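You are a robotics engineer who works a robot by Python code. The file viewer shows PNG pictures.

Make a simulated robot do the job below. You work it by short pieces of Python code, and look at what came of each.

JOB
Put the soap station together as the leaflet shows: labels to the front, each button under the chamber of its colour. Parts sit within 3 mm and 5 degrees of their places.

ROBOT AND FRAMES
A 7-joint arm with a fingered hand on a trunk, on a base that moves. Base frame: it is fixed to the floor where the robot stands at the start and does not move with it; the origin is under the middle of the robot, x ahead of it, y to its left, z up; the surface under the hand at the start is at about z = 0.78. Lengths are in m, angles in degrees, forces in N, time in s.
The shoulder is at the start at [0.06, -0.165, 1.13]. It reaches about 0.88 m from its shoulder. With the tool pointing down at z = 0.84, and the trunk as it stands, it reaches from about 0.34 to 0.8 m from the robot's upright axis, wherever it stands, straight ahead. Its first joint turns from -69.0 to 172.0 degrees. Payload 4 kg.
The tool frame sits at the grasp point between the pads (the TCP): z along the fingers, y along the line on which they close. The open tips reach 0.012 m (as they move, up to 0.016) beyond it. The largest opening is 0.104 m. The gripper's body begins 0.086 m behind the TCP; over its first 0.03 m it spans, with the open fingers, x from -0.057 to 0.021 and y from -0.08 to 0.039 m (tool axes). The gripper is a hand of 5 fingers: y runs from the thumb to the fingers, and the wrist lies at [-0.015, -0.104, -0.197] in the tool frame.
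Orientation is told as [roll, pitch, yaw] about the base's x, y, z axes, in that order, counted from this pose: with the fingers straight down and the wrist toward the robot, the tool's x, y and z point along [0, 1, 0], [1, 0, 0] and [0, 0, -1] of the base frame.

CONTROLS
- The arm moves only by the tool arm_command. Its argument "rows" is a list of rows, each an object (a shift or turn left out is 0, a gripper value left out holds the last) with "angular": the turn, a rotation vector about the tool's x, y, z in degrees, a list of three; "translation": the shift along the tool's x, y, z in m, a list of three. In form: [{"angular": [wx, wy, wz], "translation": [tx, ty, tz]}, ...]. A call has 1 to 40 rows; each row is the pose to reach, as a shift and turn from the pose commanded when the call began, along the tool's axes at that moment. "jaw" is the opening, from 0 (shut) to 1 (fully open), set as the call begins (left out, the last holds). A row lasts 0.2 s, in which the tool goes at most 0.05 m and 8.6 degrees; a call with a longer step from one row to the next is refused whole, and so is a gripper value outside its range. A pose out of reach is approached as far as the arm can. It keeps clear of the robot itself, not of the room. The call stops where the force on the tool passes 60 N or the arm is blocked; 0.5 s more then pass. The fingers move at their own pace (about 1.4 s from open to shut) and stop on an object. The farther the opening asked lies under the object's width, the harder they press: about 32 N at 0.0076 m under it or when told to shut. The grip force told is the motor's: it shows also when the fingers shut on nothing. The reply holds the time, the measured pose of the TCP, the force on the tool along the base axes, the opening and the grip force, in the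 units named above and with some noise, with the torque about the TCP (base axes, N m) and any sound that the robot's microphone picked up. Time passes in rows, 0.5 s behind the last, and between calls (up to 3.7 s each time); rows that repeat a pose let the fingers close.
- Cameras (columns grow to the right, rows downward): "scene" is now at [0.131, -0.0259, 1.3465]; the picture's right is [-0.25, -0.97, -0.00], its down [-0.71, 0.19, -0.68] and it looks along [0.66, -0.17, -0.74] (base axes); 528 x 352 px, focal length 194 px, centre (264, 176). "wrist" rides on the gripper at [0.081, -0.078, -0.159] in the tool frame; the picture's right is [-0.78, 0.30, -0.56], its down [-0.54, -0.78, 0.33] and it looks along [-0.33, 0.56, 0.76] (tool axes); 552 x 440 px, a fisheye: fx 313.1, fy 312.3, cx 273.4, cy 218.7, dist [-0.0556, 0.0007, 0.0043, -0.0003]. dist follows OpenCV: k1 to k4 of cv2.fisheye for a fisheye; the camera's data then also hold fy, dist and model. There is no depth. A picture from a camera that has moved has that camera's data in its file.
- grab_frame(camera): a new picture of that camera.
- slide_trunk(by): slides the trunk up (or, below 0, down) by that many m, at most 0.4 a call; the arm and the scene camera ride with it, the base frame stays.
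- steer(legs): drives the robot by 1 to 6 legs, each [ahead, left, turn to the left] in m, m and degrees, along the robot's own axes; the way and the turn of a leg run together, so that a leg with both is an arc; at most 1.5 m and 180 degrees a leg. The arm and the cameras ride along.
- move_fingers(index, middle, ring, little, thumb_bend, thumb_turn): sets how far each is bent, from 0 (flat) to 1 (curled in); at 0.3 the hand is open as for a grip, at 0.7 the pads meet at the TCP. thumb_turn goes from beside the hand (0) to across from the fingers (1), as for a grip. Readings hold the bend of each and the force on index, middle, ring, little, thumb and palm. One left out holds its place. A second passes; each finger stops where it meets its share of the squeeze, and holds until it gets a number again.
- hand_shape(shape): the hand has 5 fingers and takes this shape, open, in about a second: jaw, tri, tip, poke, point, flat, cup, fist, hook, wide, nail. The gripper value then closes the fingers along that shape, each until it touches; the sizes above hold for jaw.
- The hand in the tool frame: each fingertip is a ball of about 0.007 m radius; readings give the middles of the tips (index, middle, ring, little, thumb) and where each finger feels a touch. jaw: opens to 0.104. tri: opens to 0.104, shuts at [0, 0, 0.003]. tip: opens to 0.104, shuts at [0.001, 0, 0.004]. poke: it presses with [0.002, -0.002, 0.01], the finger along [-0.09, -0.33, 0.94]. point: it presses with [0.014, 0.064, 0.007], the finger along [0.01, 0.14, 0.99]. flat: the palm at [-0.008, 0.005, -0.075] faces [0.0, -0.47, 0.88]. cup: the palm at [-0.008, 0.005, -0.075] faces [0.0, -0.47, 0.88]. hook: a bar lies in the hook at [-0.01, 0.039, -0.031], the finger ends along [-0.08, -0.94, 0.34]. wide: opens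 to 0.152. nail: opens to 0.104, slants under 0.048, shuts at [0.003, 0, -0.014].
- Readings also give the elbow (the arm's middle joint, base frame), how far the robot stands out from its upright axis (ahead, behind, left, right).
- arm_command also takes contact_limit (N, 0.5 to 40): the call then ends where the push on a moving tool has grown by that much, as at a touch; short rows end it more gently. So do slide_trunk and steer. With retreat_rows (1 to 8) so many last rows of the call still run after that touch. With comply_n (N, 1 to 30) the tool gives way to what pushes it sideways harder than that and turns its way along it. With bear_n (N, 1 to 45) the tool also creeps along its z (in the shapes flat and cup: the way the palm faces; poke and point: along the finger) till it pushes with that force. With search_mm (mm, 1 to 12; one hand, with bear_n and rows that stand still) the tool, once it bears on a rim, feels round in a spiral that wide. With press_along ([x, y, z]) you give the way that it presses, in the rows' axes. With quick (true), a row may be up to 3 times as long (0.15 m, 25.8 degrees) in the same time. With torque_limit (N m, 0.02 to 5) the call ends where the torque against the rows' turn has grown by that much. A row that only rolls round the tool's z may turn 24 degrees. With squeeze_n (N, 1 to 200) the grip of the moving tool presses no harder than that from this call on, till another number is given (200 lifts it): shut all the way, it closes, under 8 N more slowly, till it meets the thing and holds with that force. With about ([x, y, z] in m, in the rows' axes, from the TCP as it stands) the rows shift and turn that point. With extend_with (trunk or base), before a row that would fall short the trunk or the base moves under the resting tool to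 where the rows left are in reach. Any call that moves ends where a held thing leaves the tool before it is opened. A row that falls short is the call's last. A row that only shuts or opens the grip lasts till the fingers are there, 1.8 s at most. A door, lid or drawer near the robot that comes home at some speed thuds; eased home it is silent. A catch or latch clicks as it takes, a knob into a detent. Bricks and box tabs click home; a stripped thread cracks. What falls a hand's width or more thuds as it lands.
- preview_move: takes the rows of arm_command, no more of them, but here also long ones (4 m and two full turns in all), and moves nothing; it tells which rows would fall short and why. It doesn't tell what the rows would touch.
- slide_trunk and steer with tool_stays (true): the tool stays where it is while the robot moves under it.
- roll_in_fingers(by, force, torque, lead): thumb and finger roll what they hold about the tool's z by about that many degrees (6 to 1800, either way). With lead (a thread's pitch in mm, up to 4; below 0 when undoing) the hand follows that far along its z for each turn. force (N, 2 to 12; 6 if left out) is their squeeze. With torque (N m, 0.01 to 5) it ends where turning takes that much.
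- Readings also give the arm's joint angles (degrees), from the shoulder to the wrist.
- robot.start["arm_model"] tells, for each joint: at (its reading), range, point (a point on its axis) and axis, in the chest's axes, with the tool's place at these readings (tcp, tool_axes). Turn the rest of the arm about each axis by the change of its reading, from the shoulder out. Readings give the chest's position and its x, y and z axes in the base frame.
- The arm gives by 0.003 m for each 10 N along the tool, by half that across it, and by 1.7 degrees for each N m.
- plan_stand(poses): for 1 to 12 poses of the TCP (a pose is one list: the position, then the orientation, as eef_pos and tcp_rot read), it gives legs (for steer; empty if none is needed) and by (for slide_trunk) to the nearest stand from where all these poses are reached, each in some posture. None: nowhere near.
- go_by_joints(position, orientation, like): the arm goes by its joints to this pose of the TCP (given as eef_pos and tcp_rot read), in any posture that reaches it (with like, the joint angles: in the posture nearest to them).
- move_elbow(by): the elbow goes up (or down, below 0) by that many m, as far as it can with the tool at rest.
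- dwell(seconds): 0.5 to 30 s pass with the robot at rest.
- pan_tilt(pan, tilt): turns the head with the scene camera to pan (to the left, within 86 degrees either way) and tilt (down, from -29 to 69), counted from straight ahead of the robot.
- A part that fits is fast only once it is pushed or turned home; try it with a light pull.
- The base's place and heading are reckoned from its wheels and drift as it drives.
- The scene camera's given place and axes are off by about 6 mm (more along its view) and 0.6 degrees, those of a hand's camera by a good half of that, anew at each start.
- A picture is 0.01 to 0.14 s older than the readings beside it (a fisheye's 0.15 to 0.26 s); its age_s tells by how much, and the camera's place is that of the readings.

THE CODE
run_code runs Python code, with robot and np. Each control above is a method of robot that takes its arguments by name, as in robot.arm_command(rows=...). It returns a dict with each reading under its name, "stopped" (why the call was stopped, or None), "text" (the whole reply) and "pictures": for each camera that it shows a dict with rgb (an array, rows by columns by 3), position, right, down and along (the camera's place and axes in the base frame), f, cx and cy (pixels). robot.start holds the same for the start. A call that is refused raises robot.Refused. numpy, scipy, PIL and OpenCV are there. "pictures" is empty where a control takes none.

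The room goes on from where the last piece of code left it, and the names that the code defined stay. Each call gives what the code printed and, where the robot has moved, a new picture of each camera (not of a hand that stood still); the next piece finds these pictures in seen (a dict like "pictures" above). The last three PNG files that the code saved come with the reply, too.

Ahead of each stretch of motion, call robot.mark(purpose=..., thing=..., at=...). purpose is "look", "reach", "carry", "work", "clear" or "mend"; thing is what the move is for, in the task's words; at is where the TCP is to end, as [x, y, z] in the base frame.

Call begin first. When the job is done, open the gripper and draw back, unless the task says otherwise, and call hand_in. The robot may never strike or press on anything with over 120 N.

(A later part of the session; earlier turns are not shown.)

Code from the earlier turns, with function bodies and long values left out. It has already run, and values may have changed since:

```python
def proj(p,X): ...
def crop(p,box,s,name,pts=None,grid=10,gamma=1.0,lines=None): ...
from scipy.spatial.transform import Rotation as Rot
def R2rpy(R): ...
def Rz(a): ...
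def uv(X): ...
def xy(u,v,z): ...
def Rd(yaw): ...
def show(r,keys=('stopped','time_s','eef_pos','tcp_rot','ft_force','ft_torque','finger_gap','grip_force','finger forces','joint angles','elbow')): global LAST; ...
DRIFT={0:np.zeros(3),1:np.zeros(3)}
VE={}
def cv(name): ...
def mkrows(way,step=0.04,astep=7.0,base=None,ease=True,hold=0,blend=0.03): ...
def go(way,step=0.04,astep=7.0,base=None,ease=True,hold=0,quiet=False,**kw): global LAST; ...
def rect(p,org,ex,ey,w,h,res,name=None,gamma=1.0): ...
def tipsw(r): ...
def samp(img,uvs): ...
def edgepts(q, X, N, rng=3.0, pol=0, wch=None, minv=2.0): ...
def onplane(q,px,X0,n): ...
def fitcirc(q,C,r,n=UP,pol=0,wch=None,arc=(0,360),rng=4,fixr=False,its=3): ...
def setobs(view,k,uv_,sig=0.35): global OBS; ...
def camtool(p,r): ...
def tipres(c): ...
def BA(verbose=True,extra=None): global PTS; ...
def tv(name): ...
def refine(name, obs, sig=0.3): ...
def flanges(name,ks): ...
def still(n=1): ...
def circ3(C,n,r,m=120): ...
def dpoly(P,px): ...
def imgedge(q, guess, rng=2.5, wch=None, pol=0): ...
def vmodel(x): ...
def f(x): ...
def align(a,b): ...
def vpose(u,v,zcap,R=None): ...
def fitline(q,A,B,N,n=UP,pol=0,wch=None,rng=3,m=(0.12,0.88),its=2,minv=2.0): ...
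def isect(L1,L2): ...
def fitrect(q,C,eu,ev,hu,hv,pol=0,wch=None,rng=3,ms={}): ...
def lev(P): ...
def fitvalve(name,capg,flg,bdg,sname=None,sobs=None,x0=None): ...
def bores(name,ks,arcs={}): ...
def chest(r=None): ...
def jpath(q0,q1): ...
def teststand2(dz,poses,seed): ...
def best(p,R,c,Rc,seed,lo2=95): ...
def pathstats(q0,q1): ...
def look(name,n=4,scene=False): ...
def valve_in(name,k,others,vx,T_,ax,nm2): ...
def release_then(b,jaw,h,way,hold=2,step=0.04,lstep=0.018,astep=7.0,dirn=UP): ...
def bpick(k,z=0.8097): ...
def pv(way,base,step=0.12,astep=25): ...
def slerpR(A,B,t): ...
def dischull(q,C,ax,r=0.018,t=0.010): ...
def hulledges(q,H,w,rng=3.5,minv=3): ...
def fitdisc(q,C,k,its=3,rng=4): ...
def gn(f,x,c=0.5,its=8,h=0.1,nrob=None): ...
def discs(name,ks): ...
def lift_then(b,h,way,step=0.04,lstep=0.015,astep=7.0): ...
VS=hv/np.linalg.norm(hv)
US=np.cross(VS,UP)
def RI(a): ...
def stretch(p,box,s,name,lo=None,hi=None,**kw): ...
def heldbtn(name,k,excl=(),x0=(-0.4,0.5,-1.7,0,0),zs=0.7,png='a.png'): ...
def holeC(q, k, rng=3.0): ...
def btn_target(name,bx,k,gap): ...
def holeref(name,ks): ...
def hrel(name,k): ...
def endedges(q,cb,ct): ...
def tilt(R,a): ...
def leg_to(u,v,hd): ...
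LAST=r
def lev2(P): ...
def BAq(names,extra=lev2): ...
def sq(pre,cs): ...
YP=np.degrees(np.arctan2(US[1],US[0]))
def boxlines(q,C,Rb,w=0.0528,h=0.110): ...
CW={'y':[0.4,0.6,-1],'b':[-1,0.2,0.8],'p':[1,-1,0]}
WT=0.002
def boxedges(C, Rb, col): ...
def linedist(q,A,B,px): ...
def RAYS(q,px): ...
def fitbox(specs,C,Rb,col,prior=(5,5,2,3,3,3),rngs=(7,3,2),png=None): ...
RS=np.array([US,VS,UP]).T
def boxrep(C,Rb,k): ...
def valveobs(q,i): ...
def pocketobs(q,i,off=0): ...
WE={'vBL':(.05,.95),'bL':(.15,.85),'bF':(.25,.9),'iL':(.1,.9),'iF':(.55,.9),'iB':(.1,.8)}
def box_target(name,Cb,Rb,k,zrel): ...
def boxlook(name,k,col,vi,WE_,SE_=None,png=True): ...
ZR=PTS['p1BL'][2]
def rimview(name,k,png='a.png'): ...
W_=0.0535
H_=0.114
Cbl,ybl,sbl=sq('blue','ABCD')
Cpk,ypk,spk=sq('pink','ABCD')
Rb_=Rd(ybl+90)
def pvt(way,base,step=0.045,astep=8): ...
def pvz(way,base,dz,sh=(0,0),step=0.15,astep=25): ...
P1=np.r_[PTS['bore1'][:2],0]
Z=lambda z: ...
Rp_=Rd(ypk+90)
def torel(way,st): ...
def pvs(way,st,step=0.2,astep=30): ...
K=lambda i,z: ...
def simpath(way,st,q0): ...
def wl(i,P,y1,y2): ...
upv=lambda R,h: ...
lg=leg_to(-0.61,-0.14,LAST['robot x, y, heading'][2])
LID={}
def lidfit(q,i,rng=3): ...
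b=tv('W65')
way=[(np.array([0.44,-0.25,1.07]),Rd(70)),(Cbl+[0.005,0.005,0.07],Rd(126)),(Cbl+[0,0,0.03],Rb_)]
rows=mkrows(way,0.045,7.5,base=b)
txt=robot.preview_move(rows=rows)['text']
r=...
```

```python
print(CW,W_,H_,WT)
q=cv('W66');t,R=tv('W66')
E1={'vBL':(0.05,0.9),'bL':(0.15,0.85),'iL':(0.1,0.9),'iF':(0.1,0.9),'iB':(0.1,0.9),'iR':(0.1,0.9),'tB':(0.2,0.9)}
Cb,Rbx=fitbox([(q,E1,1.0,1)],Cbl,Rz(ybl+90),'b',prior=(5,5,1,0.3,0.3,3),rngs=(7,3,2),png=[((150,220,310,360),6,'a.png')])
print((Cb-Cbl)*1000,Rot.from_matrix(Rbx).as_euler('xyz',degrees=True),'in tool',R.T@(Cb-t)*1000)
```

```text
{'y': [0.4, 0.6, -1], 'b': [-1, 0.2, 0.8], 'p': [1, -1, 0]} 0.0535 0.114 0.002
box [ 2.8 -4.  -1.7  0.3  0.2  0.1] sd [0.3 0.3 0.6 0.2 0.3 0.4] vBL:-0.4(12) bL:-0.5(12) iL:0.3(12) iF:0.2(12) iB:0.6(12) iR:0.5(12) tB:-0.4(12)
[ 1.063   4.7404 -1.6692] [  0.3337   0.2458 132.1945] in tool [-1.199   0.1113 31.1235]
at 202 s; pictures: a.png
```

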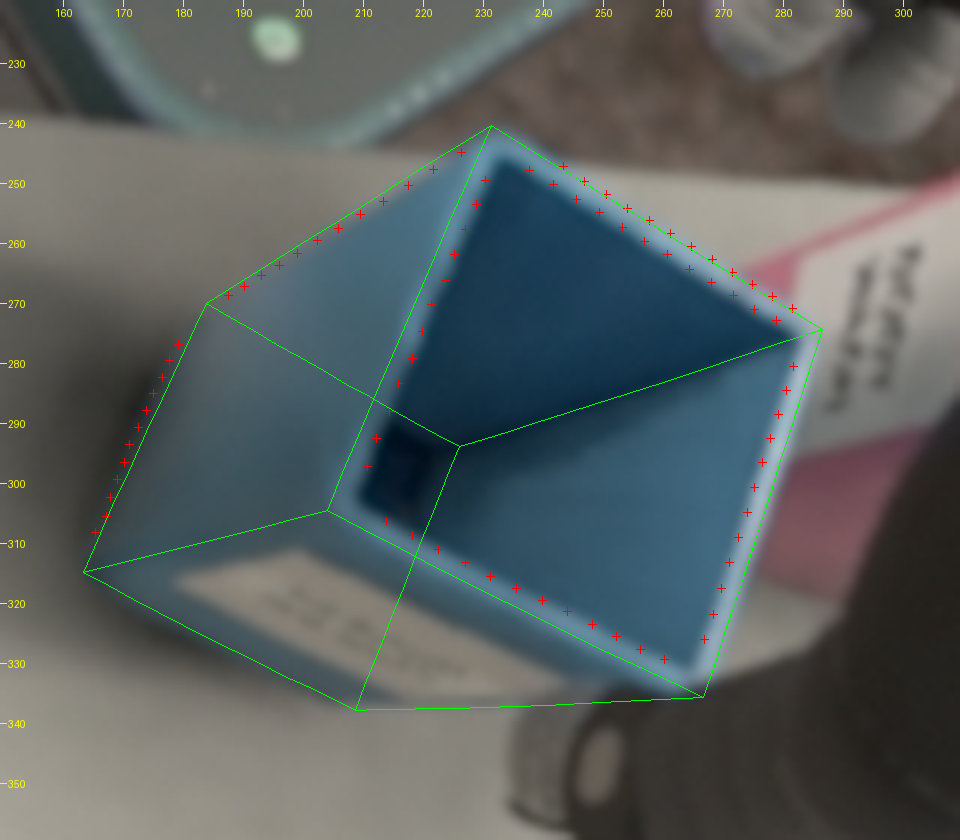

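```python
tg=Cb+R@np.array([0.001,0.003,0])+Z(-0.018+0.0008)
Rg=Rd(132.15)
r=go([(tg,Rg)],step=0.018,base=(t,R),quiet=True)
r=robot.arm_command(rows=still(6),jaw=0,squeeze_n=16);show(r);print(r['fingertips'],r['touch'])
look('W67',6,scene=True);q=cv('W67');t,R=tv('W67')
E2={'vBL':(0.05,0.95),'bL':(0.15,0.85),'bF':(0.1,0.9),'iL':(0.1,0.9),'iF':(0.55,0.9),'iB':(0.1,0.8)}
Cb2,Rb2=fitbox([(q,WE,1.0,1)],t+R@np.array([-0.001,-0.0045,-0.018]),Rbx,'b',prior=(3,3,1,1.5,1.5,2),rngs=(6,3,2),png=[((150,190,350,360),5,'a.png')])
print((Cb2-Cb)*1000,Rot.from_matrix(Rb2).as_euler('xyz',degrees=True),'in tool',R.T@(Cb2-t)*1000)
```

```text
stopped : None
time_s : 205.5
eef_pos : [0.3473, -0.3387, 0.8769]
tcp_rot : [-0.1, 0.2, 132.2]
ft_force : [0.0, -0.1, 0.2]
ft_torque : [0.0, 0.01, 0.03]
finger_gap : 0.0475
grip_force : 16.2
finger forces : [7.9, 8.1, 0.1, 0.0, 15.9, 0.0]
joint angles : [-45.1, 68.8, 39.8, 98.5, 105.4, -104.8, -120.1]
elbow : [0.1113, -0.4361, 1.1085]
  + mean force : [0.25, 0.08, -0.08]
  + touch : [[0.0076, 0.026, 0.0041], [-0.0083, 0.0254, 0.0037], None, None, [0.0003, -0.0277, 0.0034]]
  + joints allow a turn about the tool's z of : [210.0, -70.0]
[[0.008, 0.0313, 0.0039], [-0.0086, 0.0307, 0.0038], [-0.0245, -0.0067, -0.0623], [-0.0359, -0.008, -0.0683], [0.0, -0.0326, 0.0034]] [[0.0076, 0.026, 0.0041], [-0.0083, 0.0254, 0.0037], None, None, [0.0003, -0.0277, 0.0034]]
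box [ 4.6  0.8 -0.6  0.3 -0.1 -0.3] sd [0.4 0.3 0.6 0.2 0.2 0.5] vBL:-0.2(12) bL:-0.3(12) bF:0.1(12) iL:0.0(12) iF:0.4(4) iB:0.2(11)
[-1.701  -0.8364  0.4128] [  0.6541   0.179  131.9259] in tool [ -0.2023   0.0598 -17.3611]
at 206 s; pictures: scene, wrist, a.png
```

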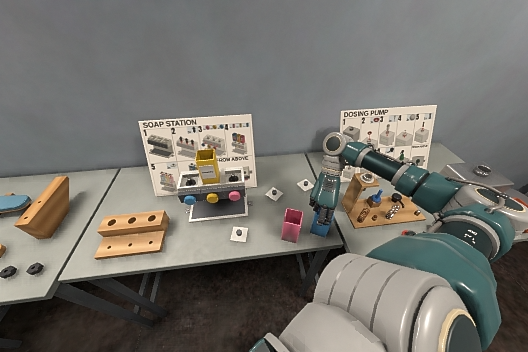

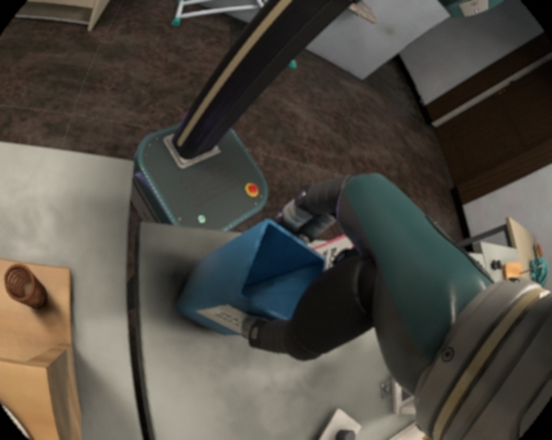

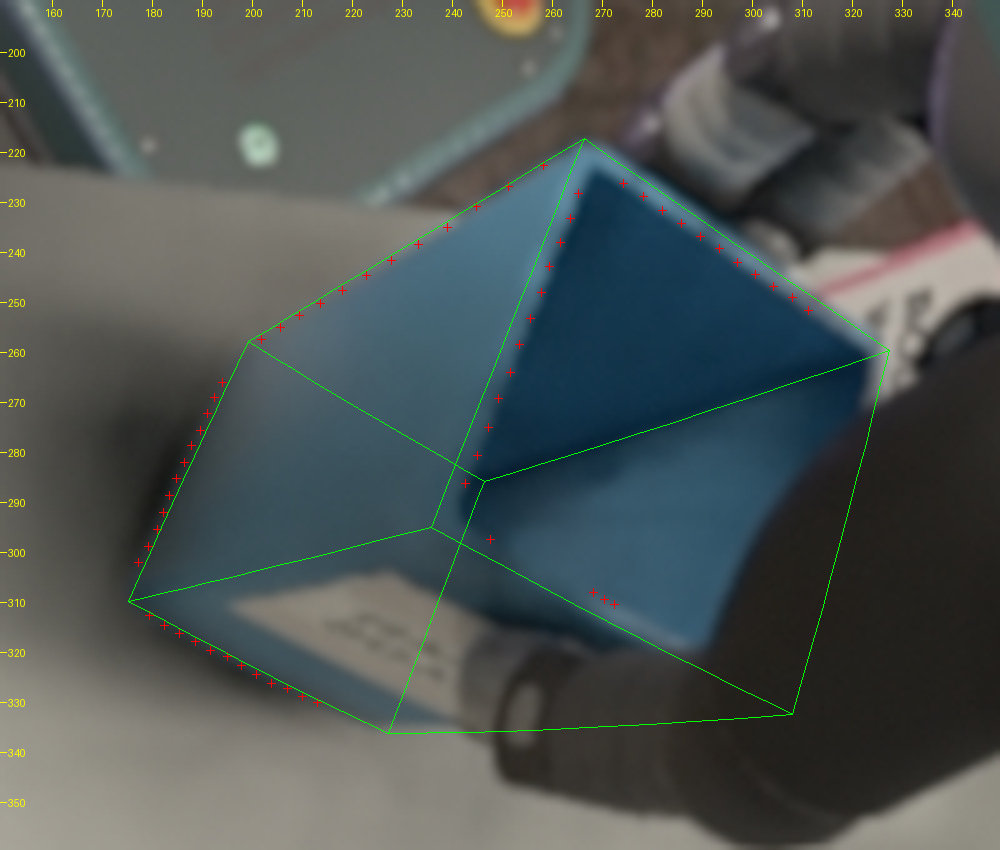

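```python
inh=(R.T@(Cb2-t),R.T@Rb2);b=(t,R)
print(uv(PTS['bore1']),uv(PTS['bore2']),uv(PTS['bore3']))
way=[(xy(-0.145,-0.345,1.02),Rd(108)),(xy(-0.13,-0.2,1.062),Rd(65)),(xy(-0.115,0.045,1.065),Rd(-5)),(xy(-0.06,0.07,1.063),Rd(YP)),(P1+Z(1.056),Rd(YP))]
rows=lift_then(b,0.03,way,step=0.042,astep=7.2);txt=robot.preview_move(rows=rows)['text'];print(len(rows),txt[:300])
if txt.startswith('every'):
    robot.mark(purpose='carry',thing='blue chamber',at=(P1+Z(1.026)).round(3).tolist())
    r=robot.arm_command(rows=rows);show(r);print(r['fingertips'])
    look('W68',8,scene=True);q=cv('W68');t,R=tv('W68');print(RS.T@(t-P1)*1000,R2rpy(R))
    crop(q,(100,180,380,400),4,'a.png',grid=20,lines=boxlines(q,t+R@inh[0],R@inh[1],W_,H_),pts=[proj(q,PTS[k]) for k in('c1','c3','p1BL','p1BR','topFL','topBL')])
    crop(cv('S68'),(160,110,270,230),8,'b.png',lines=boxlines(cv('S68'),t+R@inh[0],R@inh[1],W_,H_))
```

```text
[-0.0133  0.0663  0.9264] [-0.0128 -0.0055  0.9264] [-0.0125 -0.0773  0.9264]
27 every row is in reach
fingertips at the last pose, as now bent (base frame): [[0.659, 0.012, 1.053], [0.653, -0.004, 1.053], [0.612, -0.006, 1.12], [0.607, -0.016, 1.125], [0.596, 0.026, 1.053]]
stopped : None
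time_s : 211.4
eef_pos : [0.6255, 0.0151, 1.0578]
tcp_rot : [0.1, -0.1, -19.9]
ft_force : [-0.4, 0.7, -0.5]
ft_torque : [0.01, 0.01, -0.01]
finger_gap : 0.0469
grip_force : 15.8
finger forces : [7.5, 8.6, 0.0, 0.1, 16.1, 0.0]
joint angles : [-57.1, 141.8, 55.1, 101.4, 74.4, -74.5, 97.3]
elbow : [0.376, -0.2386, 1.3399]
  + touch : [[0.0079, 0.0267, 0.0043], [-0.0093, 0.0276, 0.0043], None, None, [-0.0002, -0.0275, 0.0025]]
  + joints allow a turn about the tool's z of : [20.0, -140.0]
[[0.008, 0.0313, 0.0039], [-0.0086, 0.0307, 0.0038], [-0.0248, -0.0038, -0.0639], [-0.0367, -0.0051, -0.0705], [-0.0009, -0.0322, 0.0034]]
[  -6.7499   -1.1309 1057.8208] [  0.1137  -0.1345 -20.0617]
at 211 s; pictures: scene, wrist, a.png, b.png
```

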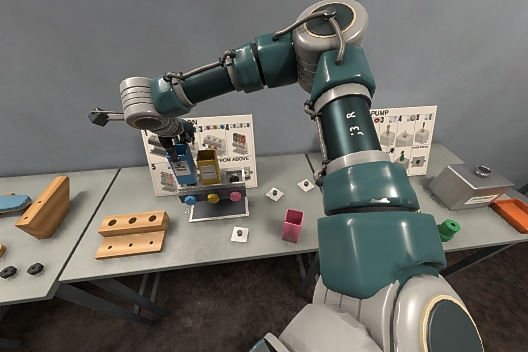

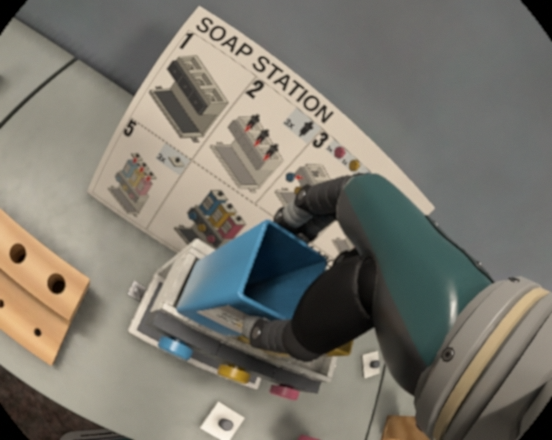

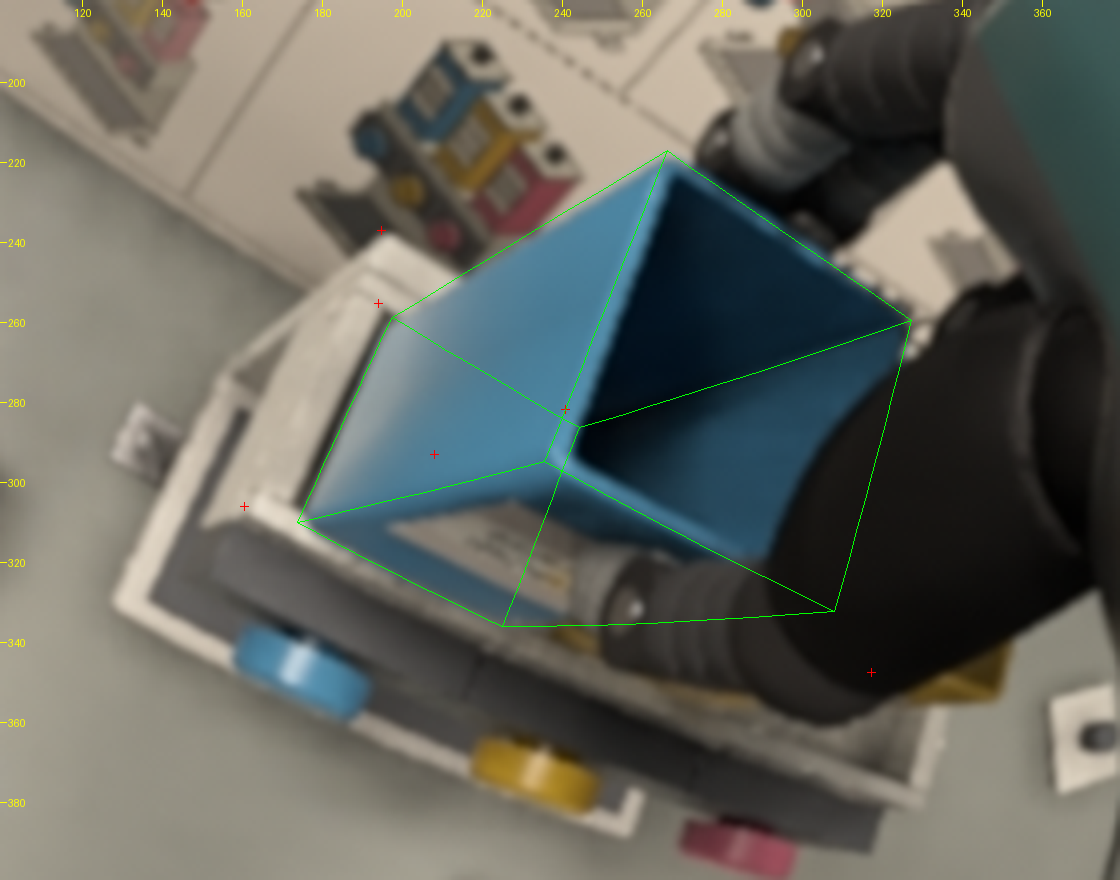

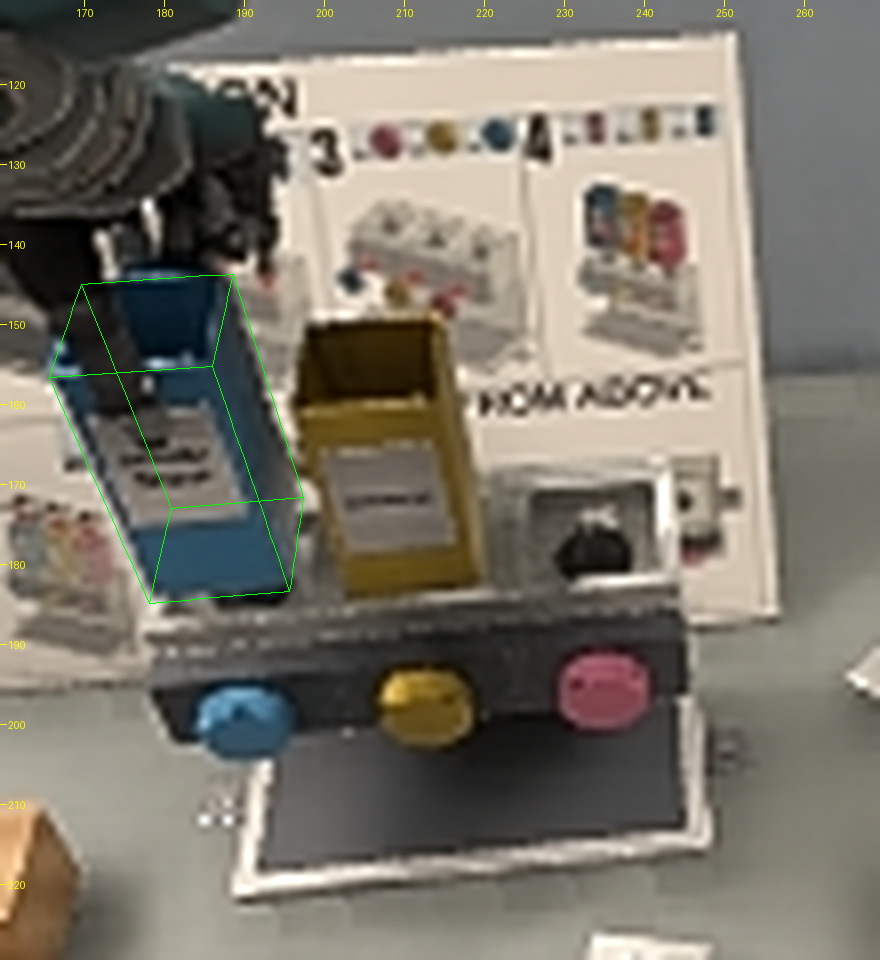

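```python
print([k for k in VE])
rimview('W68','bore1','a.png');rimview('W58','bore1','b.png')
```

```text
['S0', 'S1', 'S2', 'W0', 'W2', 'W3', 'W4', 'W5', 'W7', 'W8', 'W9', 'W10', 'S10', 'W11', 'W12', 'W13', 'W14', 'W16', 'W17', 'W18', 'W19', 'W20', 'W21', 'W22', 'W23', 'W24', 'S18', 'S26', 'W27', 'W28', 'W29', 'S30', 'W30', 'W31', 'W32', 'W33', 'W34', 'W35', 'W36', 'W37', 'W38', 'W39', 'W40', 'W41', 'W42', 'W43', 'W44', 'W46', 'W47', 'W48', 'S53', 'W26', 'W53', 'W54', 'W57', 'S57', 'W58', 'W59', 'W60', 'W61']
at 211 s; pictures: a.png, b.png
```

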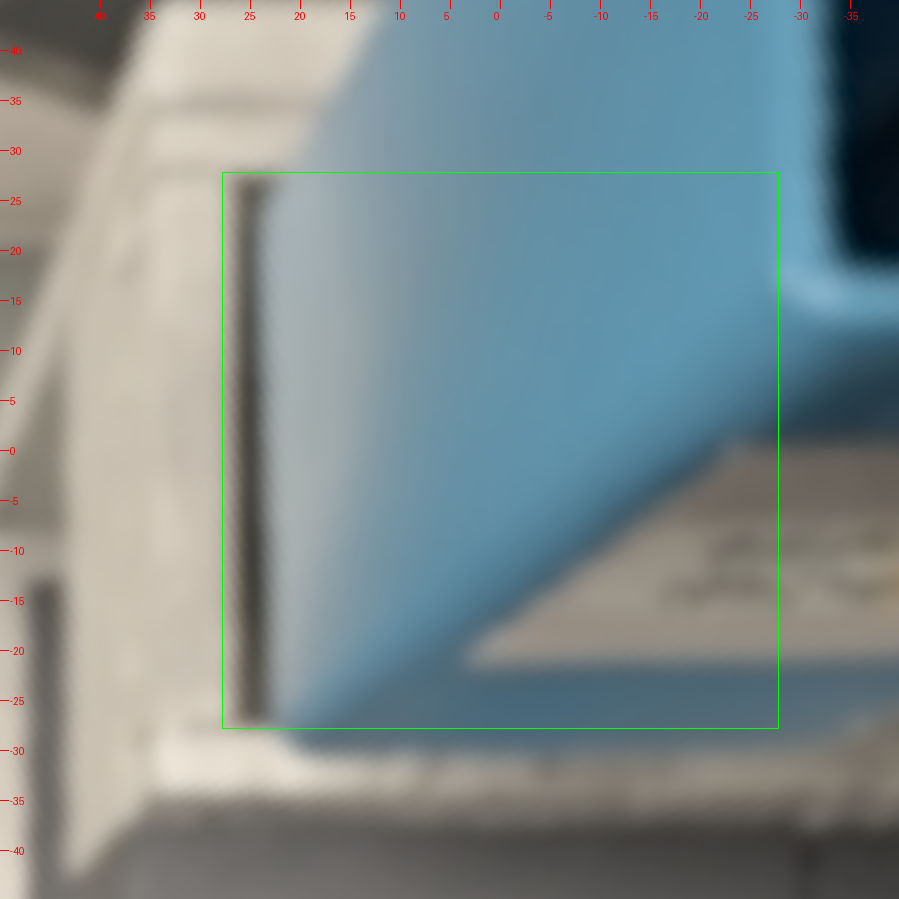

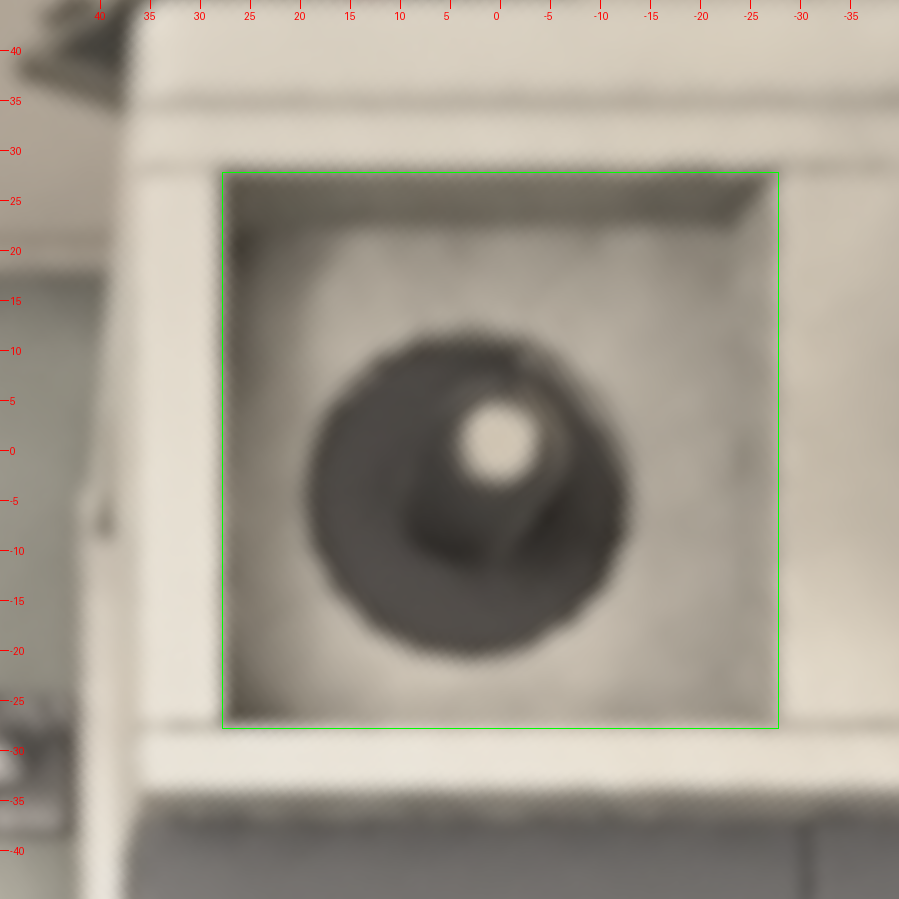

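```python
PK=lambda k,u,v,z=None:np.r_[PTS[k][:2],ZR if z is None else z]+u*US/1000+v*VS/1000
def edgeoff(q,A,B,N,pol,rng=3):
    A2,B2,px,e=fitline(q,A,B,N,pol=pol,rng=rng,m=(0.02,0.98));return round((A2-A)@N*1000,2),round((B2-B)@N*1000,2),len(px),round(e,2)
for nm in ('W58','W59','W61','W65','W68'):
    q=cv(nm)
    print(nm,'L',edgeoff(q,PK('bore1',-24,27.8),PK('bore1',24,27.8),VS,1),'Fout1',edgeoff(q,PK('bore1',-34.4,33),PK('bore1',-34.4,-5),-US,-1),'Fout3',edgeoff(q,PK('bore3',-34.4,10),PK('bore3',-34.4,-30),-US,-1))
    print('    lid1',((lidfit(q,1)[0]-LID[1][0])@RS*1000).round(1),lidfit(q,1)[1:3])
```

```text
W58 L (np.float64(0.11), np.float64(0.21), 18, np.float64(0.07)) Fout1 (np.float64(-0.29), np.float64(-0.52), 18, np.float64(0.01)) Fout3 (np.float64(0.27), np.float64(-2.32), 18, np.float64(0.17))
    lid1 [-1.  -0.6  0. ] (np.float64(-34.046462866708275), np.float64(0.05408673216813614))
W59 L (np.float64(0.13), np.float64(0.04), 18, np.float64(0.02)) Fout1 (np.float64(-0.26), np.float64(-0.17), 18, np.float64(0.01)) Fout3 (np.float64(0.23), np.float64(0.26), 17, np.float64(0.1))
    lid1 [-1.4  0.1  0. ] (np.float64(-34.29908345597238), np.float64(0.053884901530866926))
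W61 L (np.float64(0.05), np.float64(0.08), 18, np.float64(0.07)) Fout1 (np.float64(-0.37), np.float64(-0.38), 18, np.float64(0.01)) Fout3 (np.float64(0.03), np.float64(-1.56), 16, np.float64(0.18))
    lid1 [-0.9  0.2  0. ] (np.float64(-34.48886608670895), np.float64(0.05371131337152733))
W65 L (np.float64(-0.74), np.float64(-0.36), 18, np.float64(0.13)) Fout1 (np.float64(-0.48), np.float64(-0.46), 18, np.float64(0.02)) Fout3 (np.float64(-0.78), np.float64(0.35), 18, np.float64(0.35))
    lid1 [-0.4 -0.2  0. ] (np.float64(-33.955374996945785), np.float64(0.0538548944852334))
W68 L (np.float64(-1.45), np.float64(-0.67), 18, np.float64(0.01)) Fout1 (np.float64(-0.08), np.float64(1.18), 17, np.float64(0.09)) Fout3 (np.float64(0.5), np.float64(-1.29), 13, np.float64(0.25))
    lid1 [-0.8 -1.3  0. ] (np.float64(-34.6461172280845), np.float64(0.053733799683568076))
at 211 s; pictures: none, as the robot has not moved
```

```python
q=cv('W68');L1=LID[1][0]-0.0011*US
obs=[(PK('bore1',-27.4,27.8),proj(q,PK('bore1',-27.7,26.4))),(PK('bore1',28.1,27.8),proj(q,PK('bore1',27.7,26.7))),(L1,proj(q,lidfit(q,1)[0]))]
refine('W68',obs,0.4);q=cv('W68');t,R=tv('W68')
SE1={'vFL':(0.1,0.9),'bF':(0.1,0.9),'vBR':(0.1,0.6)}
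Cb3,Rb3=fitbox([(q,WE,1.0,1)],t+R@inh[0],R@inh[1],'b',prior=(1.5,1.5,1,1,1,1),rngs=(4,2),png=[((150,190,350,360),5,'a.png')])
boxrep(Cb3,Rb3,'bore1');print('in tool',R.T@(Cb3-t)*1000,inh[0]*1000, Rot.from_matrix(inh[1].T@R.T@Rb3).as_rotvec(degrees=True))
bb,tg,inh2=box_target('W68',Cb3,Rb3,'bore1',ZR-PTS['bore1'][2]+0.004);print(RS.T@(tg[0]-bb[0])*1000,R2rpy(tg[1]),R2rpy(bb[1]))
```

```text
W68 ve [ 0.55  0.79  0.17  0.05 -0.02 -0.01] res px [-0.2 -0.2  0.1 -0.1 -0.1  0.3]
box [ 0.5 -0.7 -0.6  0.8  0.2  0.3] sd [0.3 0.3 0.6 0.2 0.2 0.5] vBL:-0.8(12) bL:-0.5(12) bF:0.1(12) iL:-0.1(12) iF:0.1(12) iB:0.1(9)
top [ -6.   -1.  148.2] bottom [-6.5  2.4 34.3] rot [1.7 0.2 0.6]
in tool [ -0.9259   0.5448 -16.7152] [ -0.2023   0.0598 -17.3611] [0.8371 0.201  0.2994]
[  6.0938   0.5322 -11.1773] [ -1.568   -0.3479 -20.6877] [  0.1707  -0.1315 -20.0732]
at 211 s; pictures: a.png
```

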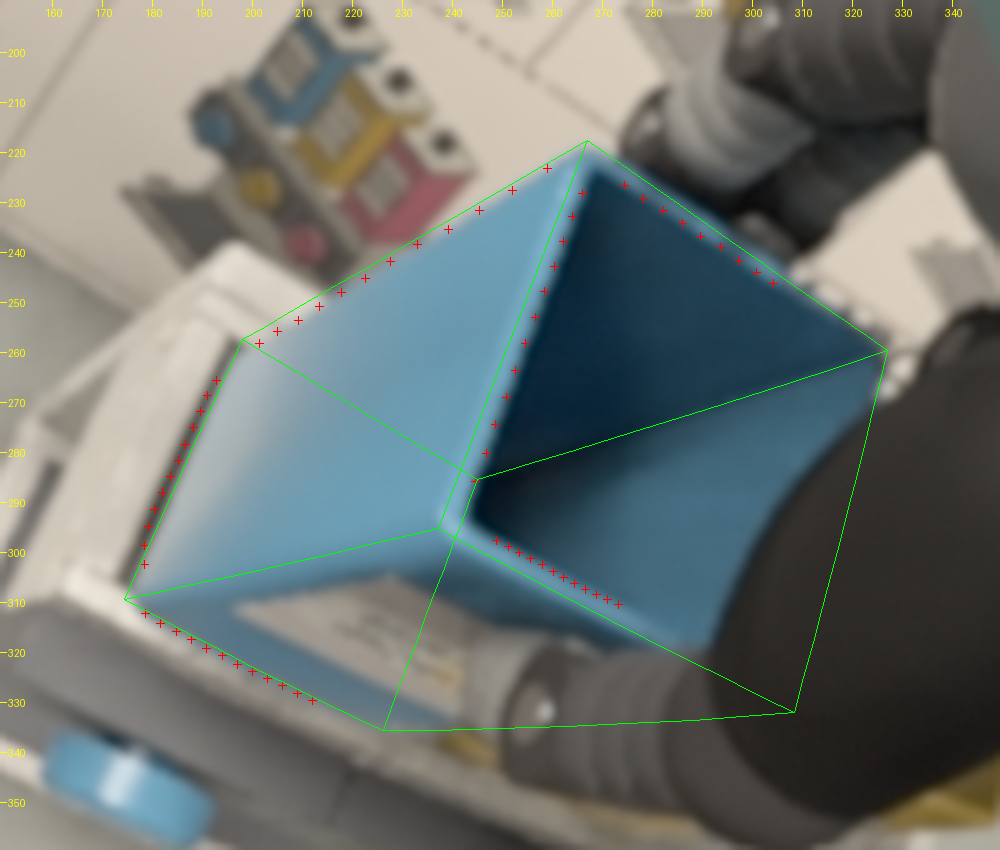

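```python
t,R=tv('W68')
tg=(t+0.0062*US-0.0006*VS+Z(-0.0112),Rz(-1.0)@R)
r=go([tg],step=0.008,base=(t,R),quiet=True,contact_limit=4);print(r['eef_pos'],r['tcp_rot'],r['ft_force'])
look('W69',8,scene=True);VE['W69']=VE['W68'].copy();rimview('W69','bore1','a.png');t,R=tv('W69');print(RS.T@(t-P1)*1000,R2rpy(R))
```

```text
[0.6329, 0.012, 1.0465] [-0.2, -0.4, -20.8] [-0.5, 0.5, -0.6]
[   0.3313    0.6046 1044.4208] [ -0.0586  -0.4121 -21.079 ]
at 212 s; pictures: scene, wrist, a.png
```

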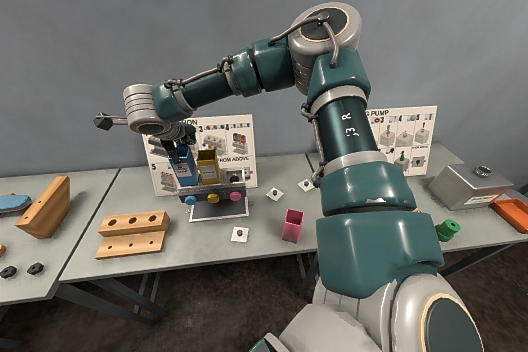

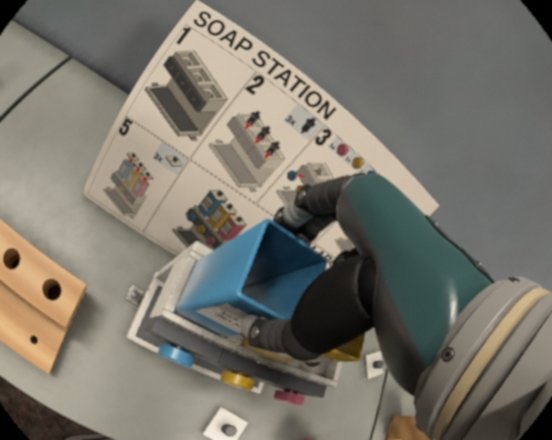

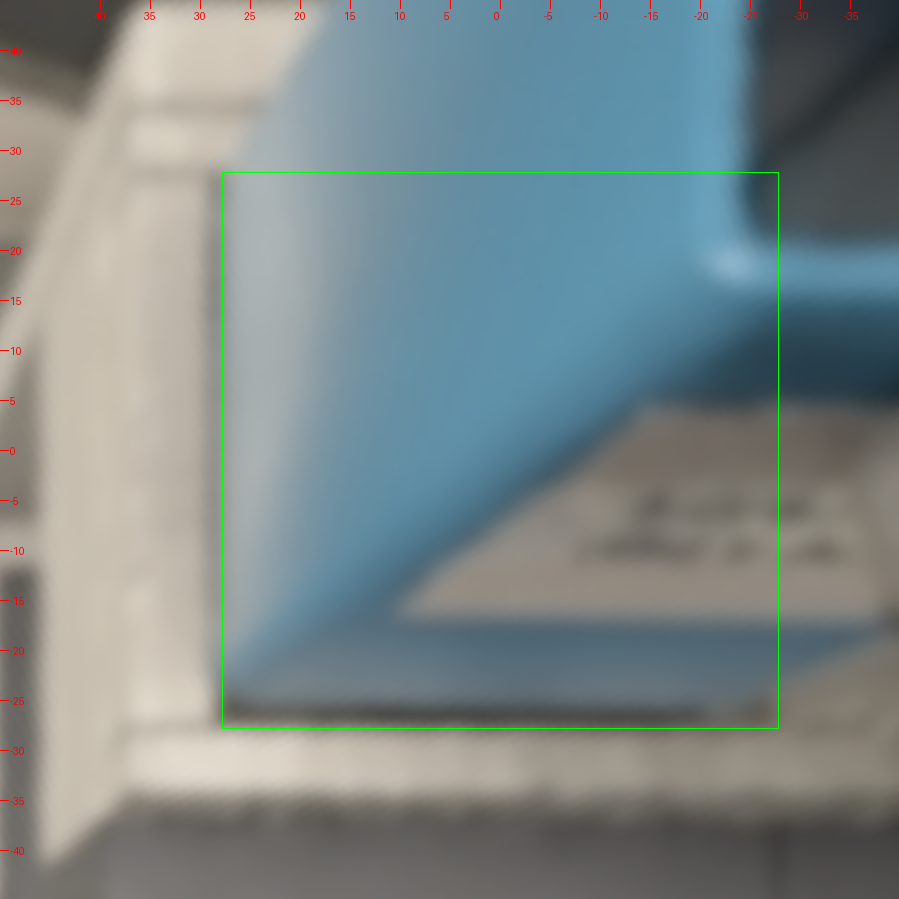

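```python
d=-0.0007*US-0.0007*VS
rows=[{'translation':(R.T@(d+Z(-z))).tolist()} for z in (0.0008,0.003,0.006,0.009,0.012,0.015,0.018,0.020,0.022)]
r=robot.arm_command(rows=rows,contact_limit=4);show(r)
look('W70',8,scene=True);VE['W70']=VE['W68'].copy();rimview('W70','bore1','a.png');t,R=tv('W70');print(RS.T@(t-P1)*1000,R2rpy(R))
```

```text
stopped : stopped in row 9: the force on the tool changed by as much as was asked; the commanded pose now lies on the row's line, as far along as the tool got
time_s : 215.0
eef_pos : [0.6319, 0.0109, 1.0247]
tcp_rot : [-0.2, -0.2, -20.8]
ft_force : [-0.1, 0.0, -0.3]
ft_torque : [-0.02, 0.07, 0.03]
finger_gap : 0.0473
grip_force : 15.6
finger forces : [8.1, 8.1, 0.0, 0.0, 16.2, 0.0]
joint angles : [-60.0, 142.5, 53.1, 100.8, 71.5, -72.3, 100.3]
elbow : [0.3832, -0.2319, 1.3291]
  + touch : [[0.0081, 0.0271, 0.0047], [-0.0072, 0.0255, 0.0042], None, None, [0.0006, -0.0279, 0.0028]]
  + joints allow a turn about the tool's z of : [20.0, -130.0]
  + stopped in row 9 : the force on the tool changed by as much as was asked; the commanded pose now lies on the row's line, as far along as the tool got
[   0.7185    1.281  1025.0212] [  0.0267  -0.3561 -21.0481]
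at 215 s; pictures: scene, wrist, a.png
```

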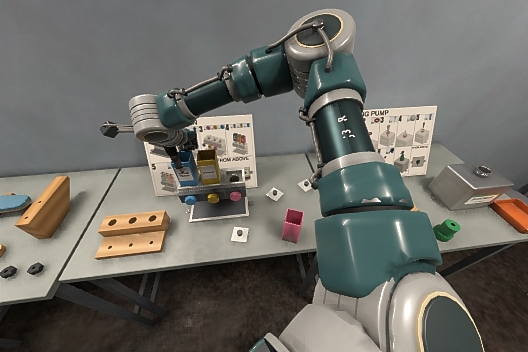

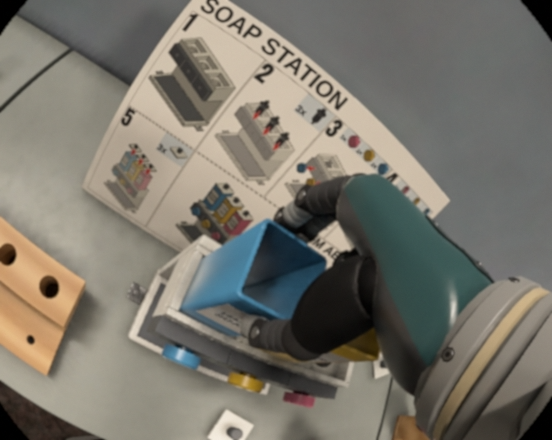

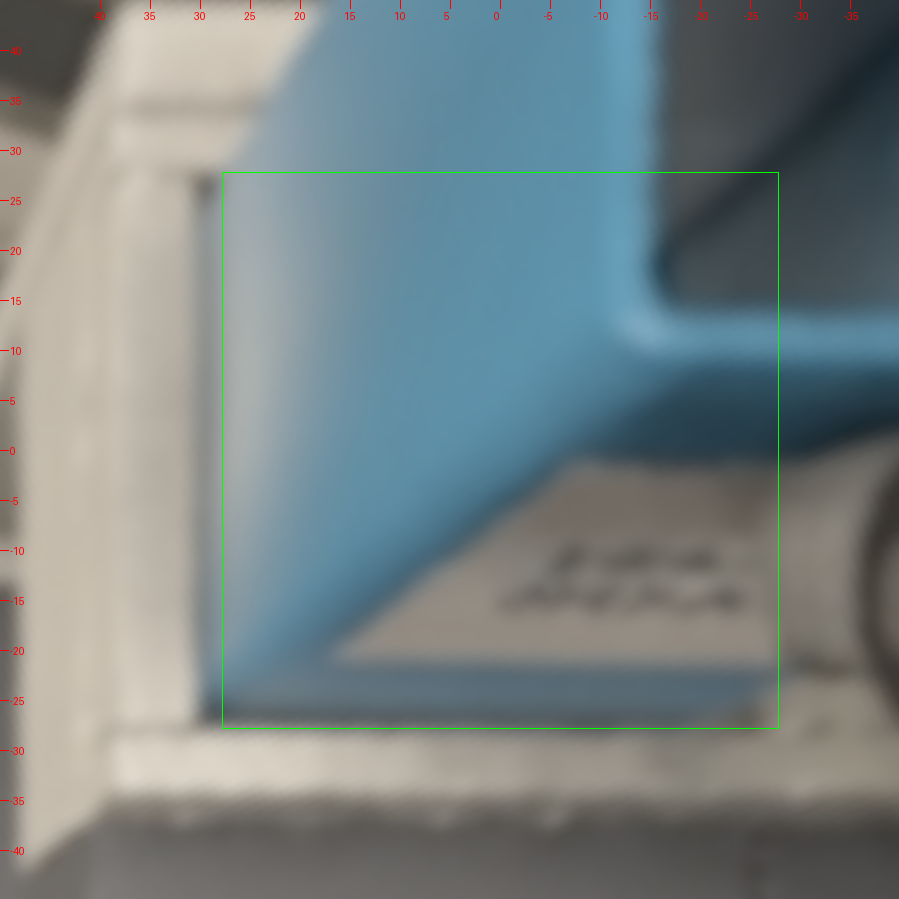

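```python
robot.mark(purpose='work',thing='blue chamber',at=(P1+Z(1.024)).round(3).tolist())
r=robot.arm_command(rows=[upv(R,-0.002),upv(R,-0.0035)],contact_limit=10);show(r,('stopped','eef_pos','ft_force'))
b=(t+Z(-0.003),R)
way=[(xy(-0.09,0.01,1.075),Rd(-5)),(Cpk+[0.01,0.02,0.085],Rd(40)),(Cpk+[0,0,0.03],Rp_)]
rows=[upv(R,0.003)]*2+release_then(b,0.72,0.048,way,hold=0)[1:]
txt=robot.preview_move(rows=rows)['text'];print(len(rows),txt[:200]);print([np.round(x['translation'],3).tolist() for x in rows[:8]])
print(pvt([(b[0]+Z(0.048),R)]+way+[(Cpk+[0,0,-0.018],Rp_)],b))
```

```text
stopped : None
eef_pos : [0.6319, 0.011, 1.0242]
ft_force : [0.4, -1.7, 6.3]
  + touch : [[0.0081, 0.0266, 0.0037], [-0.0087, 0.0269, 0.0041], None, None, [0.0004, -0.027, 0.0029]]
  + joints allow a turn about the tool's z of : [20.0, -130.0]
18 every row is in reach
fingertips at the last pose, as now bent (base frame): [[0.393, -0.212, 0.922], [0.404, -0.223, 0.922], [0.393, -0.26, 0.991], [0.4, -0.27, 0.996], [0.355, -0.264, 0.923]]
[[0.0, 0.0, -0.003], [0.0, 0.0, -0.003], [0.0, 0.0, -0.016], [0.0, 0.0, -0.032], [0.0, 0.0, -0.048], [-0.01, -0.013, -0.049], [-0.032, -0.042, -0.051], [-0.056, -0.069, -0.051]]
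(12, 'every row is in reach')
at 216 s; pictures: scene, wrist
```

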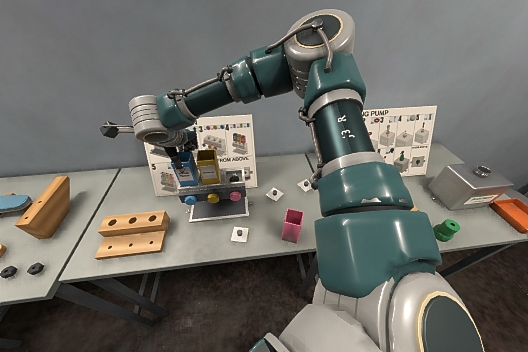

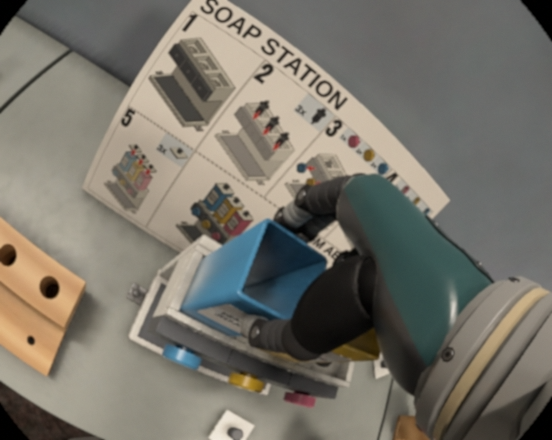

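```python
robot.mark(purpose='clear',thing='blue chamber',at=(P1+Z(1.072)).round(3).tolist())
rows=[upv(R,0.002)]*3+[upv(R,0.007)]+release_then(b,0.72,0.05,way,hold=0)[1:]
r=robot.arm_command(rows=rows[:7],jaw=0.72);show(r,('stopped','eef_pos','ft_force','finger_gap'))
b=(b[0]+Z(0.05),R)
robot.mark(purpose='reach',thing='pink chamber',at=(Cpk+[0,0,-0.018]).round(3).tolist())
if not r['stopped']:
    r=go(way,0.042,7,base=b)
    look('W71',6,scene=True);q=cv('W71');t,R=tv('W71');print(t-Cpk,R2rpy(R))
    E1={'vBL':(0.05,0.9),'bL':(0.15,0.85),'iL':(0.1,0.9),'iF':(0.1,0.9),'iB':(0.1,0.9),'iR':(0.1,0.9),'tB':(0.2,0.9)}
    Cb,Rbx=fitbox([(q,E1,1.0,1)],Cpk,Rz(ypk+90),'p',prior=(5,5,1,0.3,0.3,3),rngs=(7,3,2),png=[((150,220,310,360),6,'a.png')])
    print((Cb-Cpk)*1000,Rot.from_matrix(Rbx).as_euler('xyz',degrees=True),'in tool',R.T@(Cb-t)*1000)
    crop(cv('S71'),(160,120,340,250),6,'b.png')
```

```text
stopped : None
eef_pos : [0.631, 0.0112, 1.0739]
ft_force : [-0.4, -0.2, -0.8]
finger_gap : 0.0745
  + joints allow a turn about the tool's z of : [20.0, -140.0]
stopped : None
time_s : 221.0
eef_pos : [0.3771, -0.2392, 0.9259]
tcp_rot : [0.1, 0.3, 46.7]
ft_force : [-0.6, -0.5, 0.0]
ft_torque : [0.01, -0.03, 0.0]
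finger_gap : 0.0746
grip_force : 0.1
finger forces : [0.0, 0.1, 0.0, 0.0, 0.0, 0.1]
joint angles : [-48.8, 48.6, 54.9, 129.9, 85.8, -72.6, -28.8]
elbow : [0.0154, -0.4002, 1.0512]
  + joints allow a turn about the tool's z of : [40.0, -180.0]
[-0.0007 -0.003   0.0302] [ 0.0156  0.391  46.4974]
box [ 0.6 -0.8 -1.1  0.1  0.3  0.4] sd [0.3 0.3 0.6 0.2 0.3 0.4] vBL:-0.1(12) bL:-0.2(12) iL:-0.1(12) iF:0.4(12) iB:0.8(12) iR:-0.1(12) tB:-0.1(12)
[ 0.9792 -0.1642 -1.0758] [ 0.106   0.2612 47.0365] in tool [ 0.7182  3.4046 31.3021]
at 221 s; pictures: scene, wrist, a.png, b.png
```

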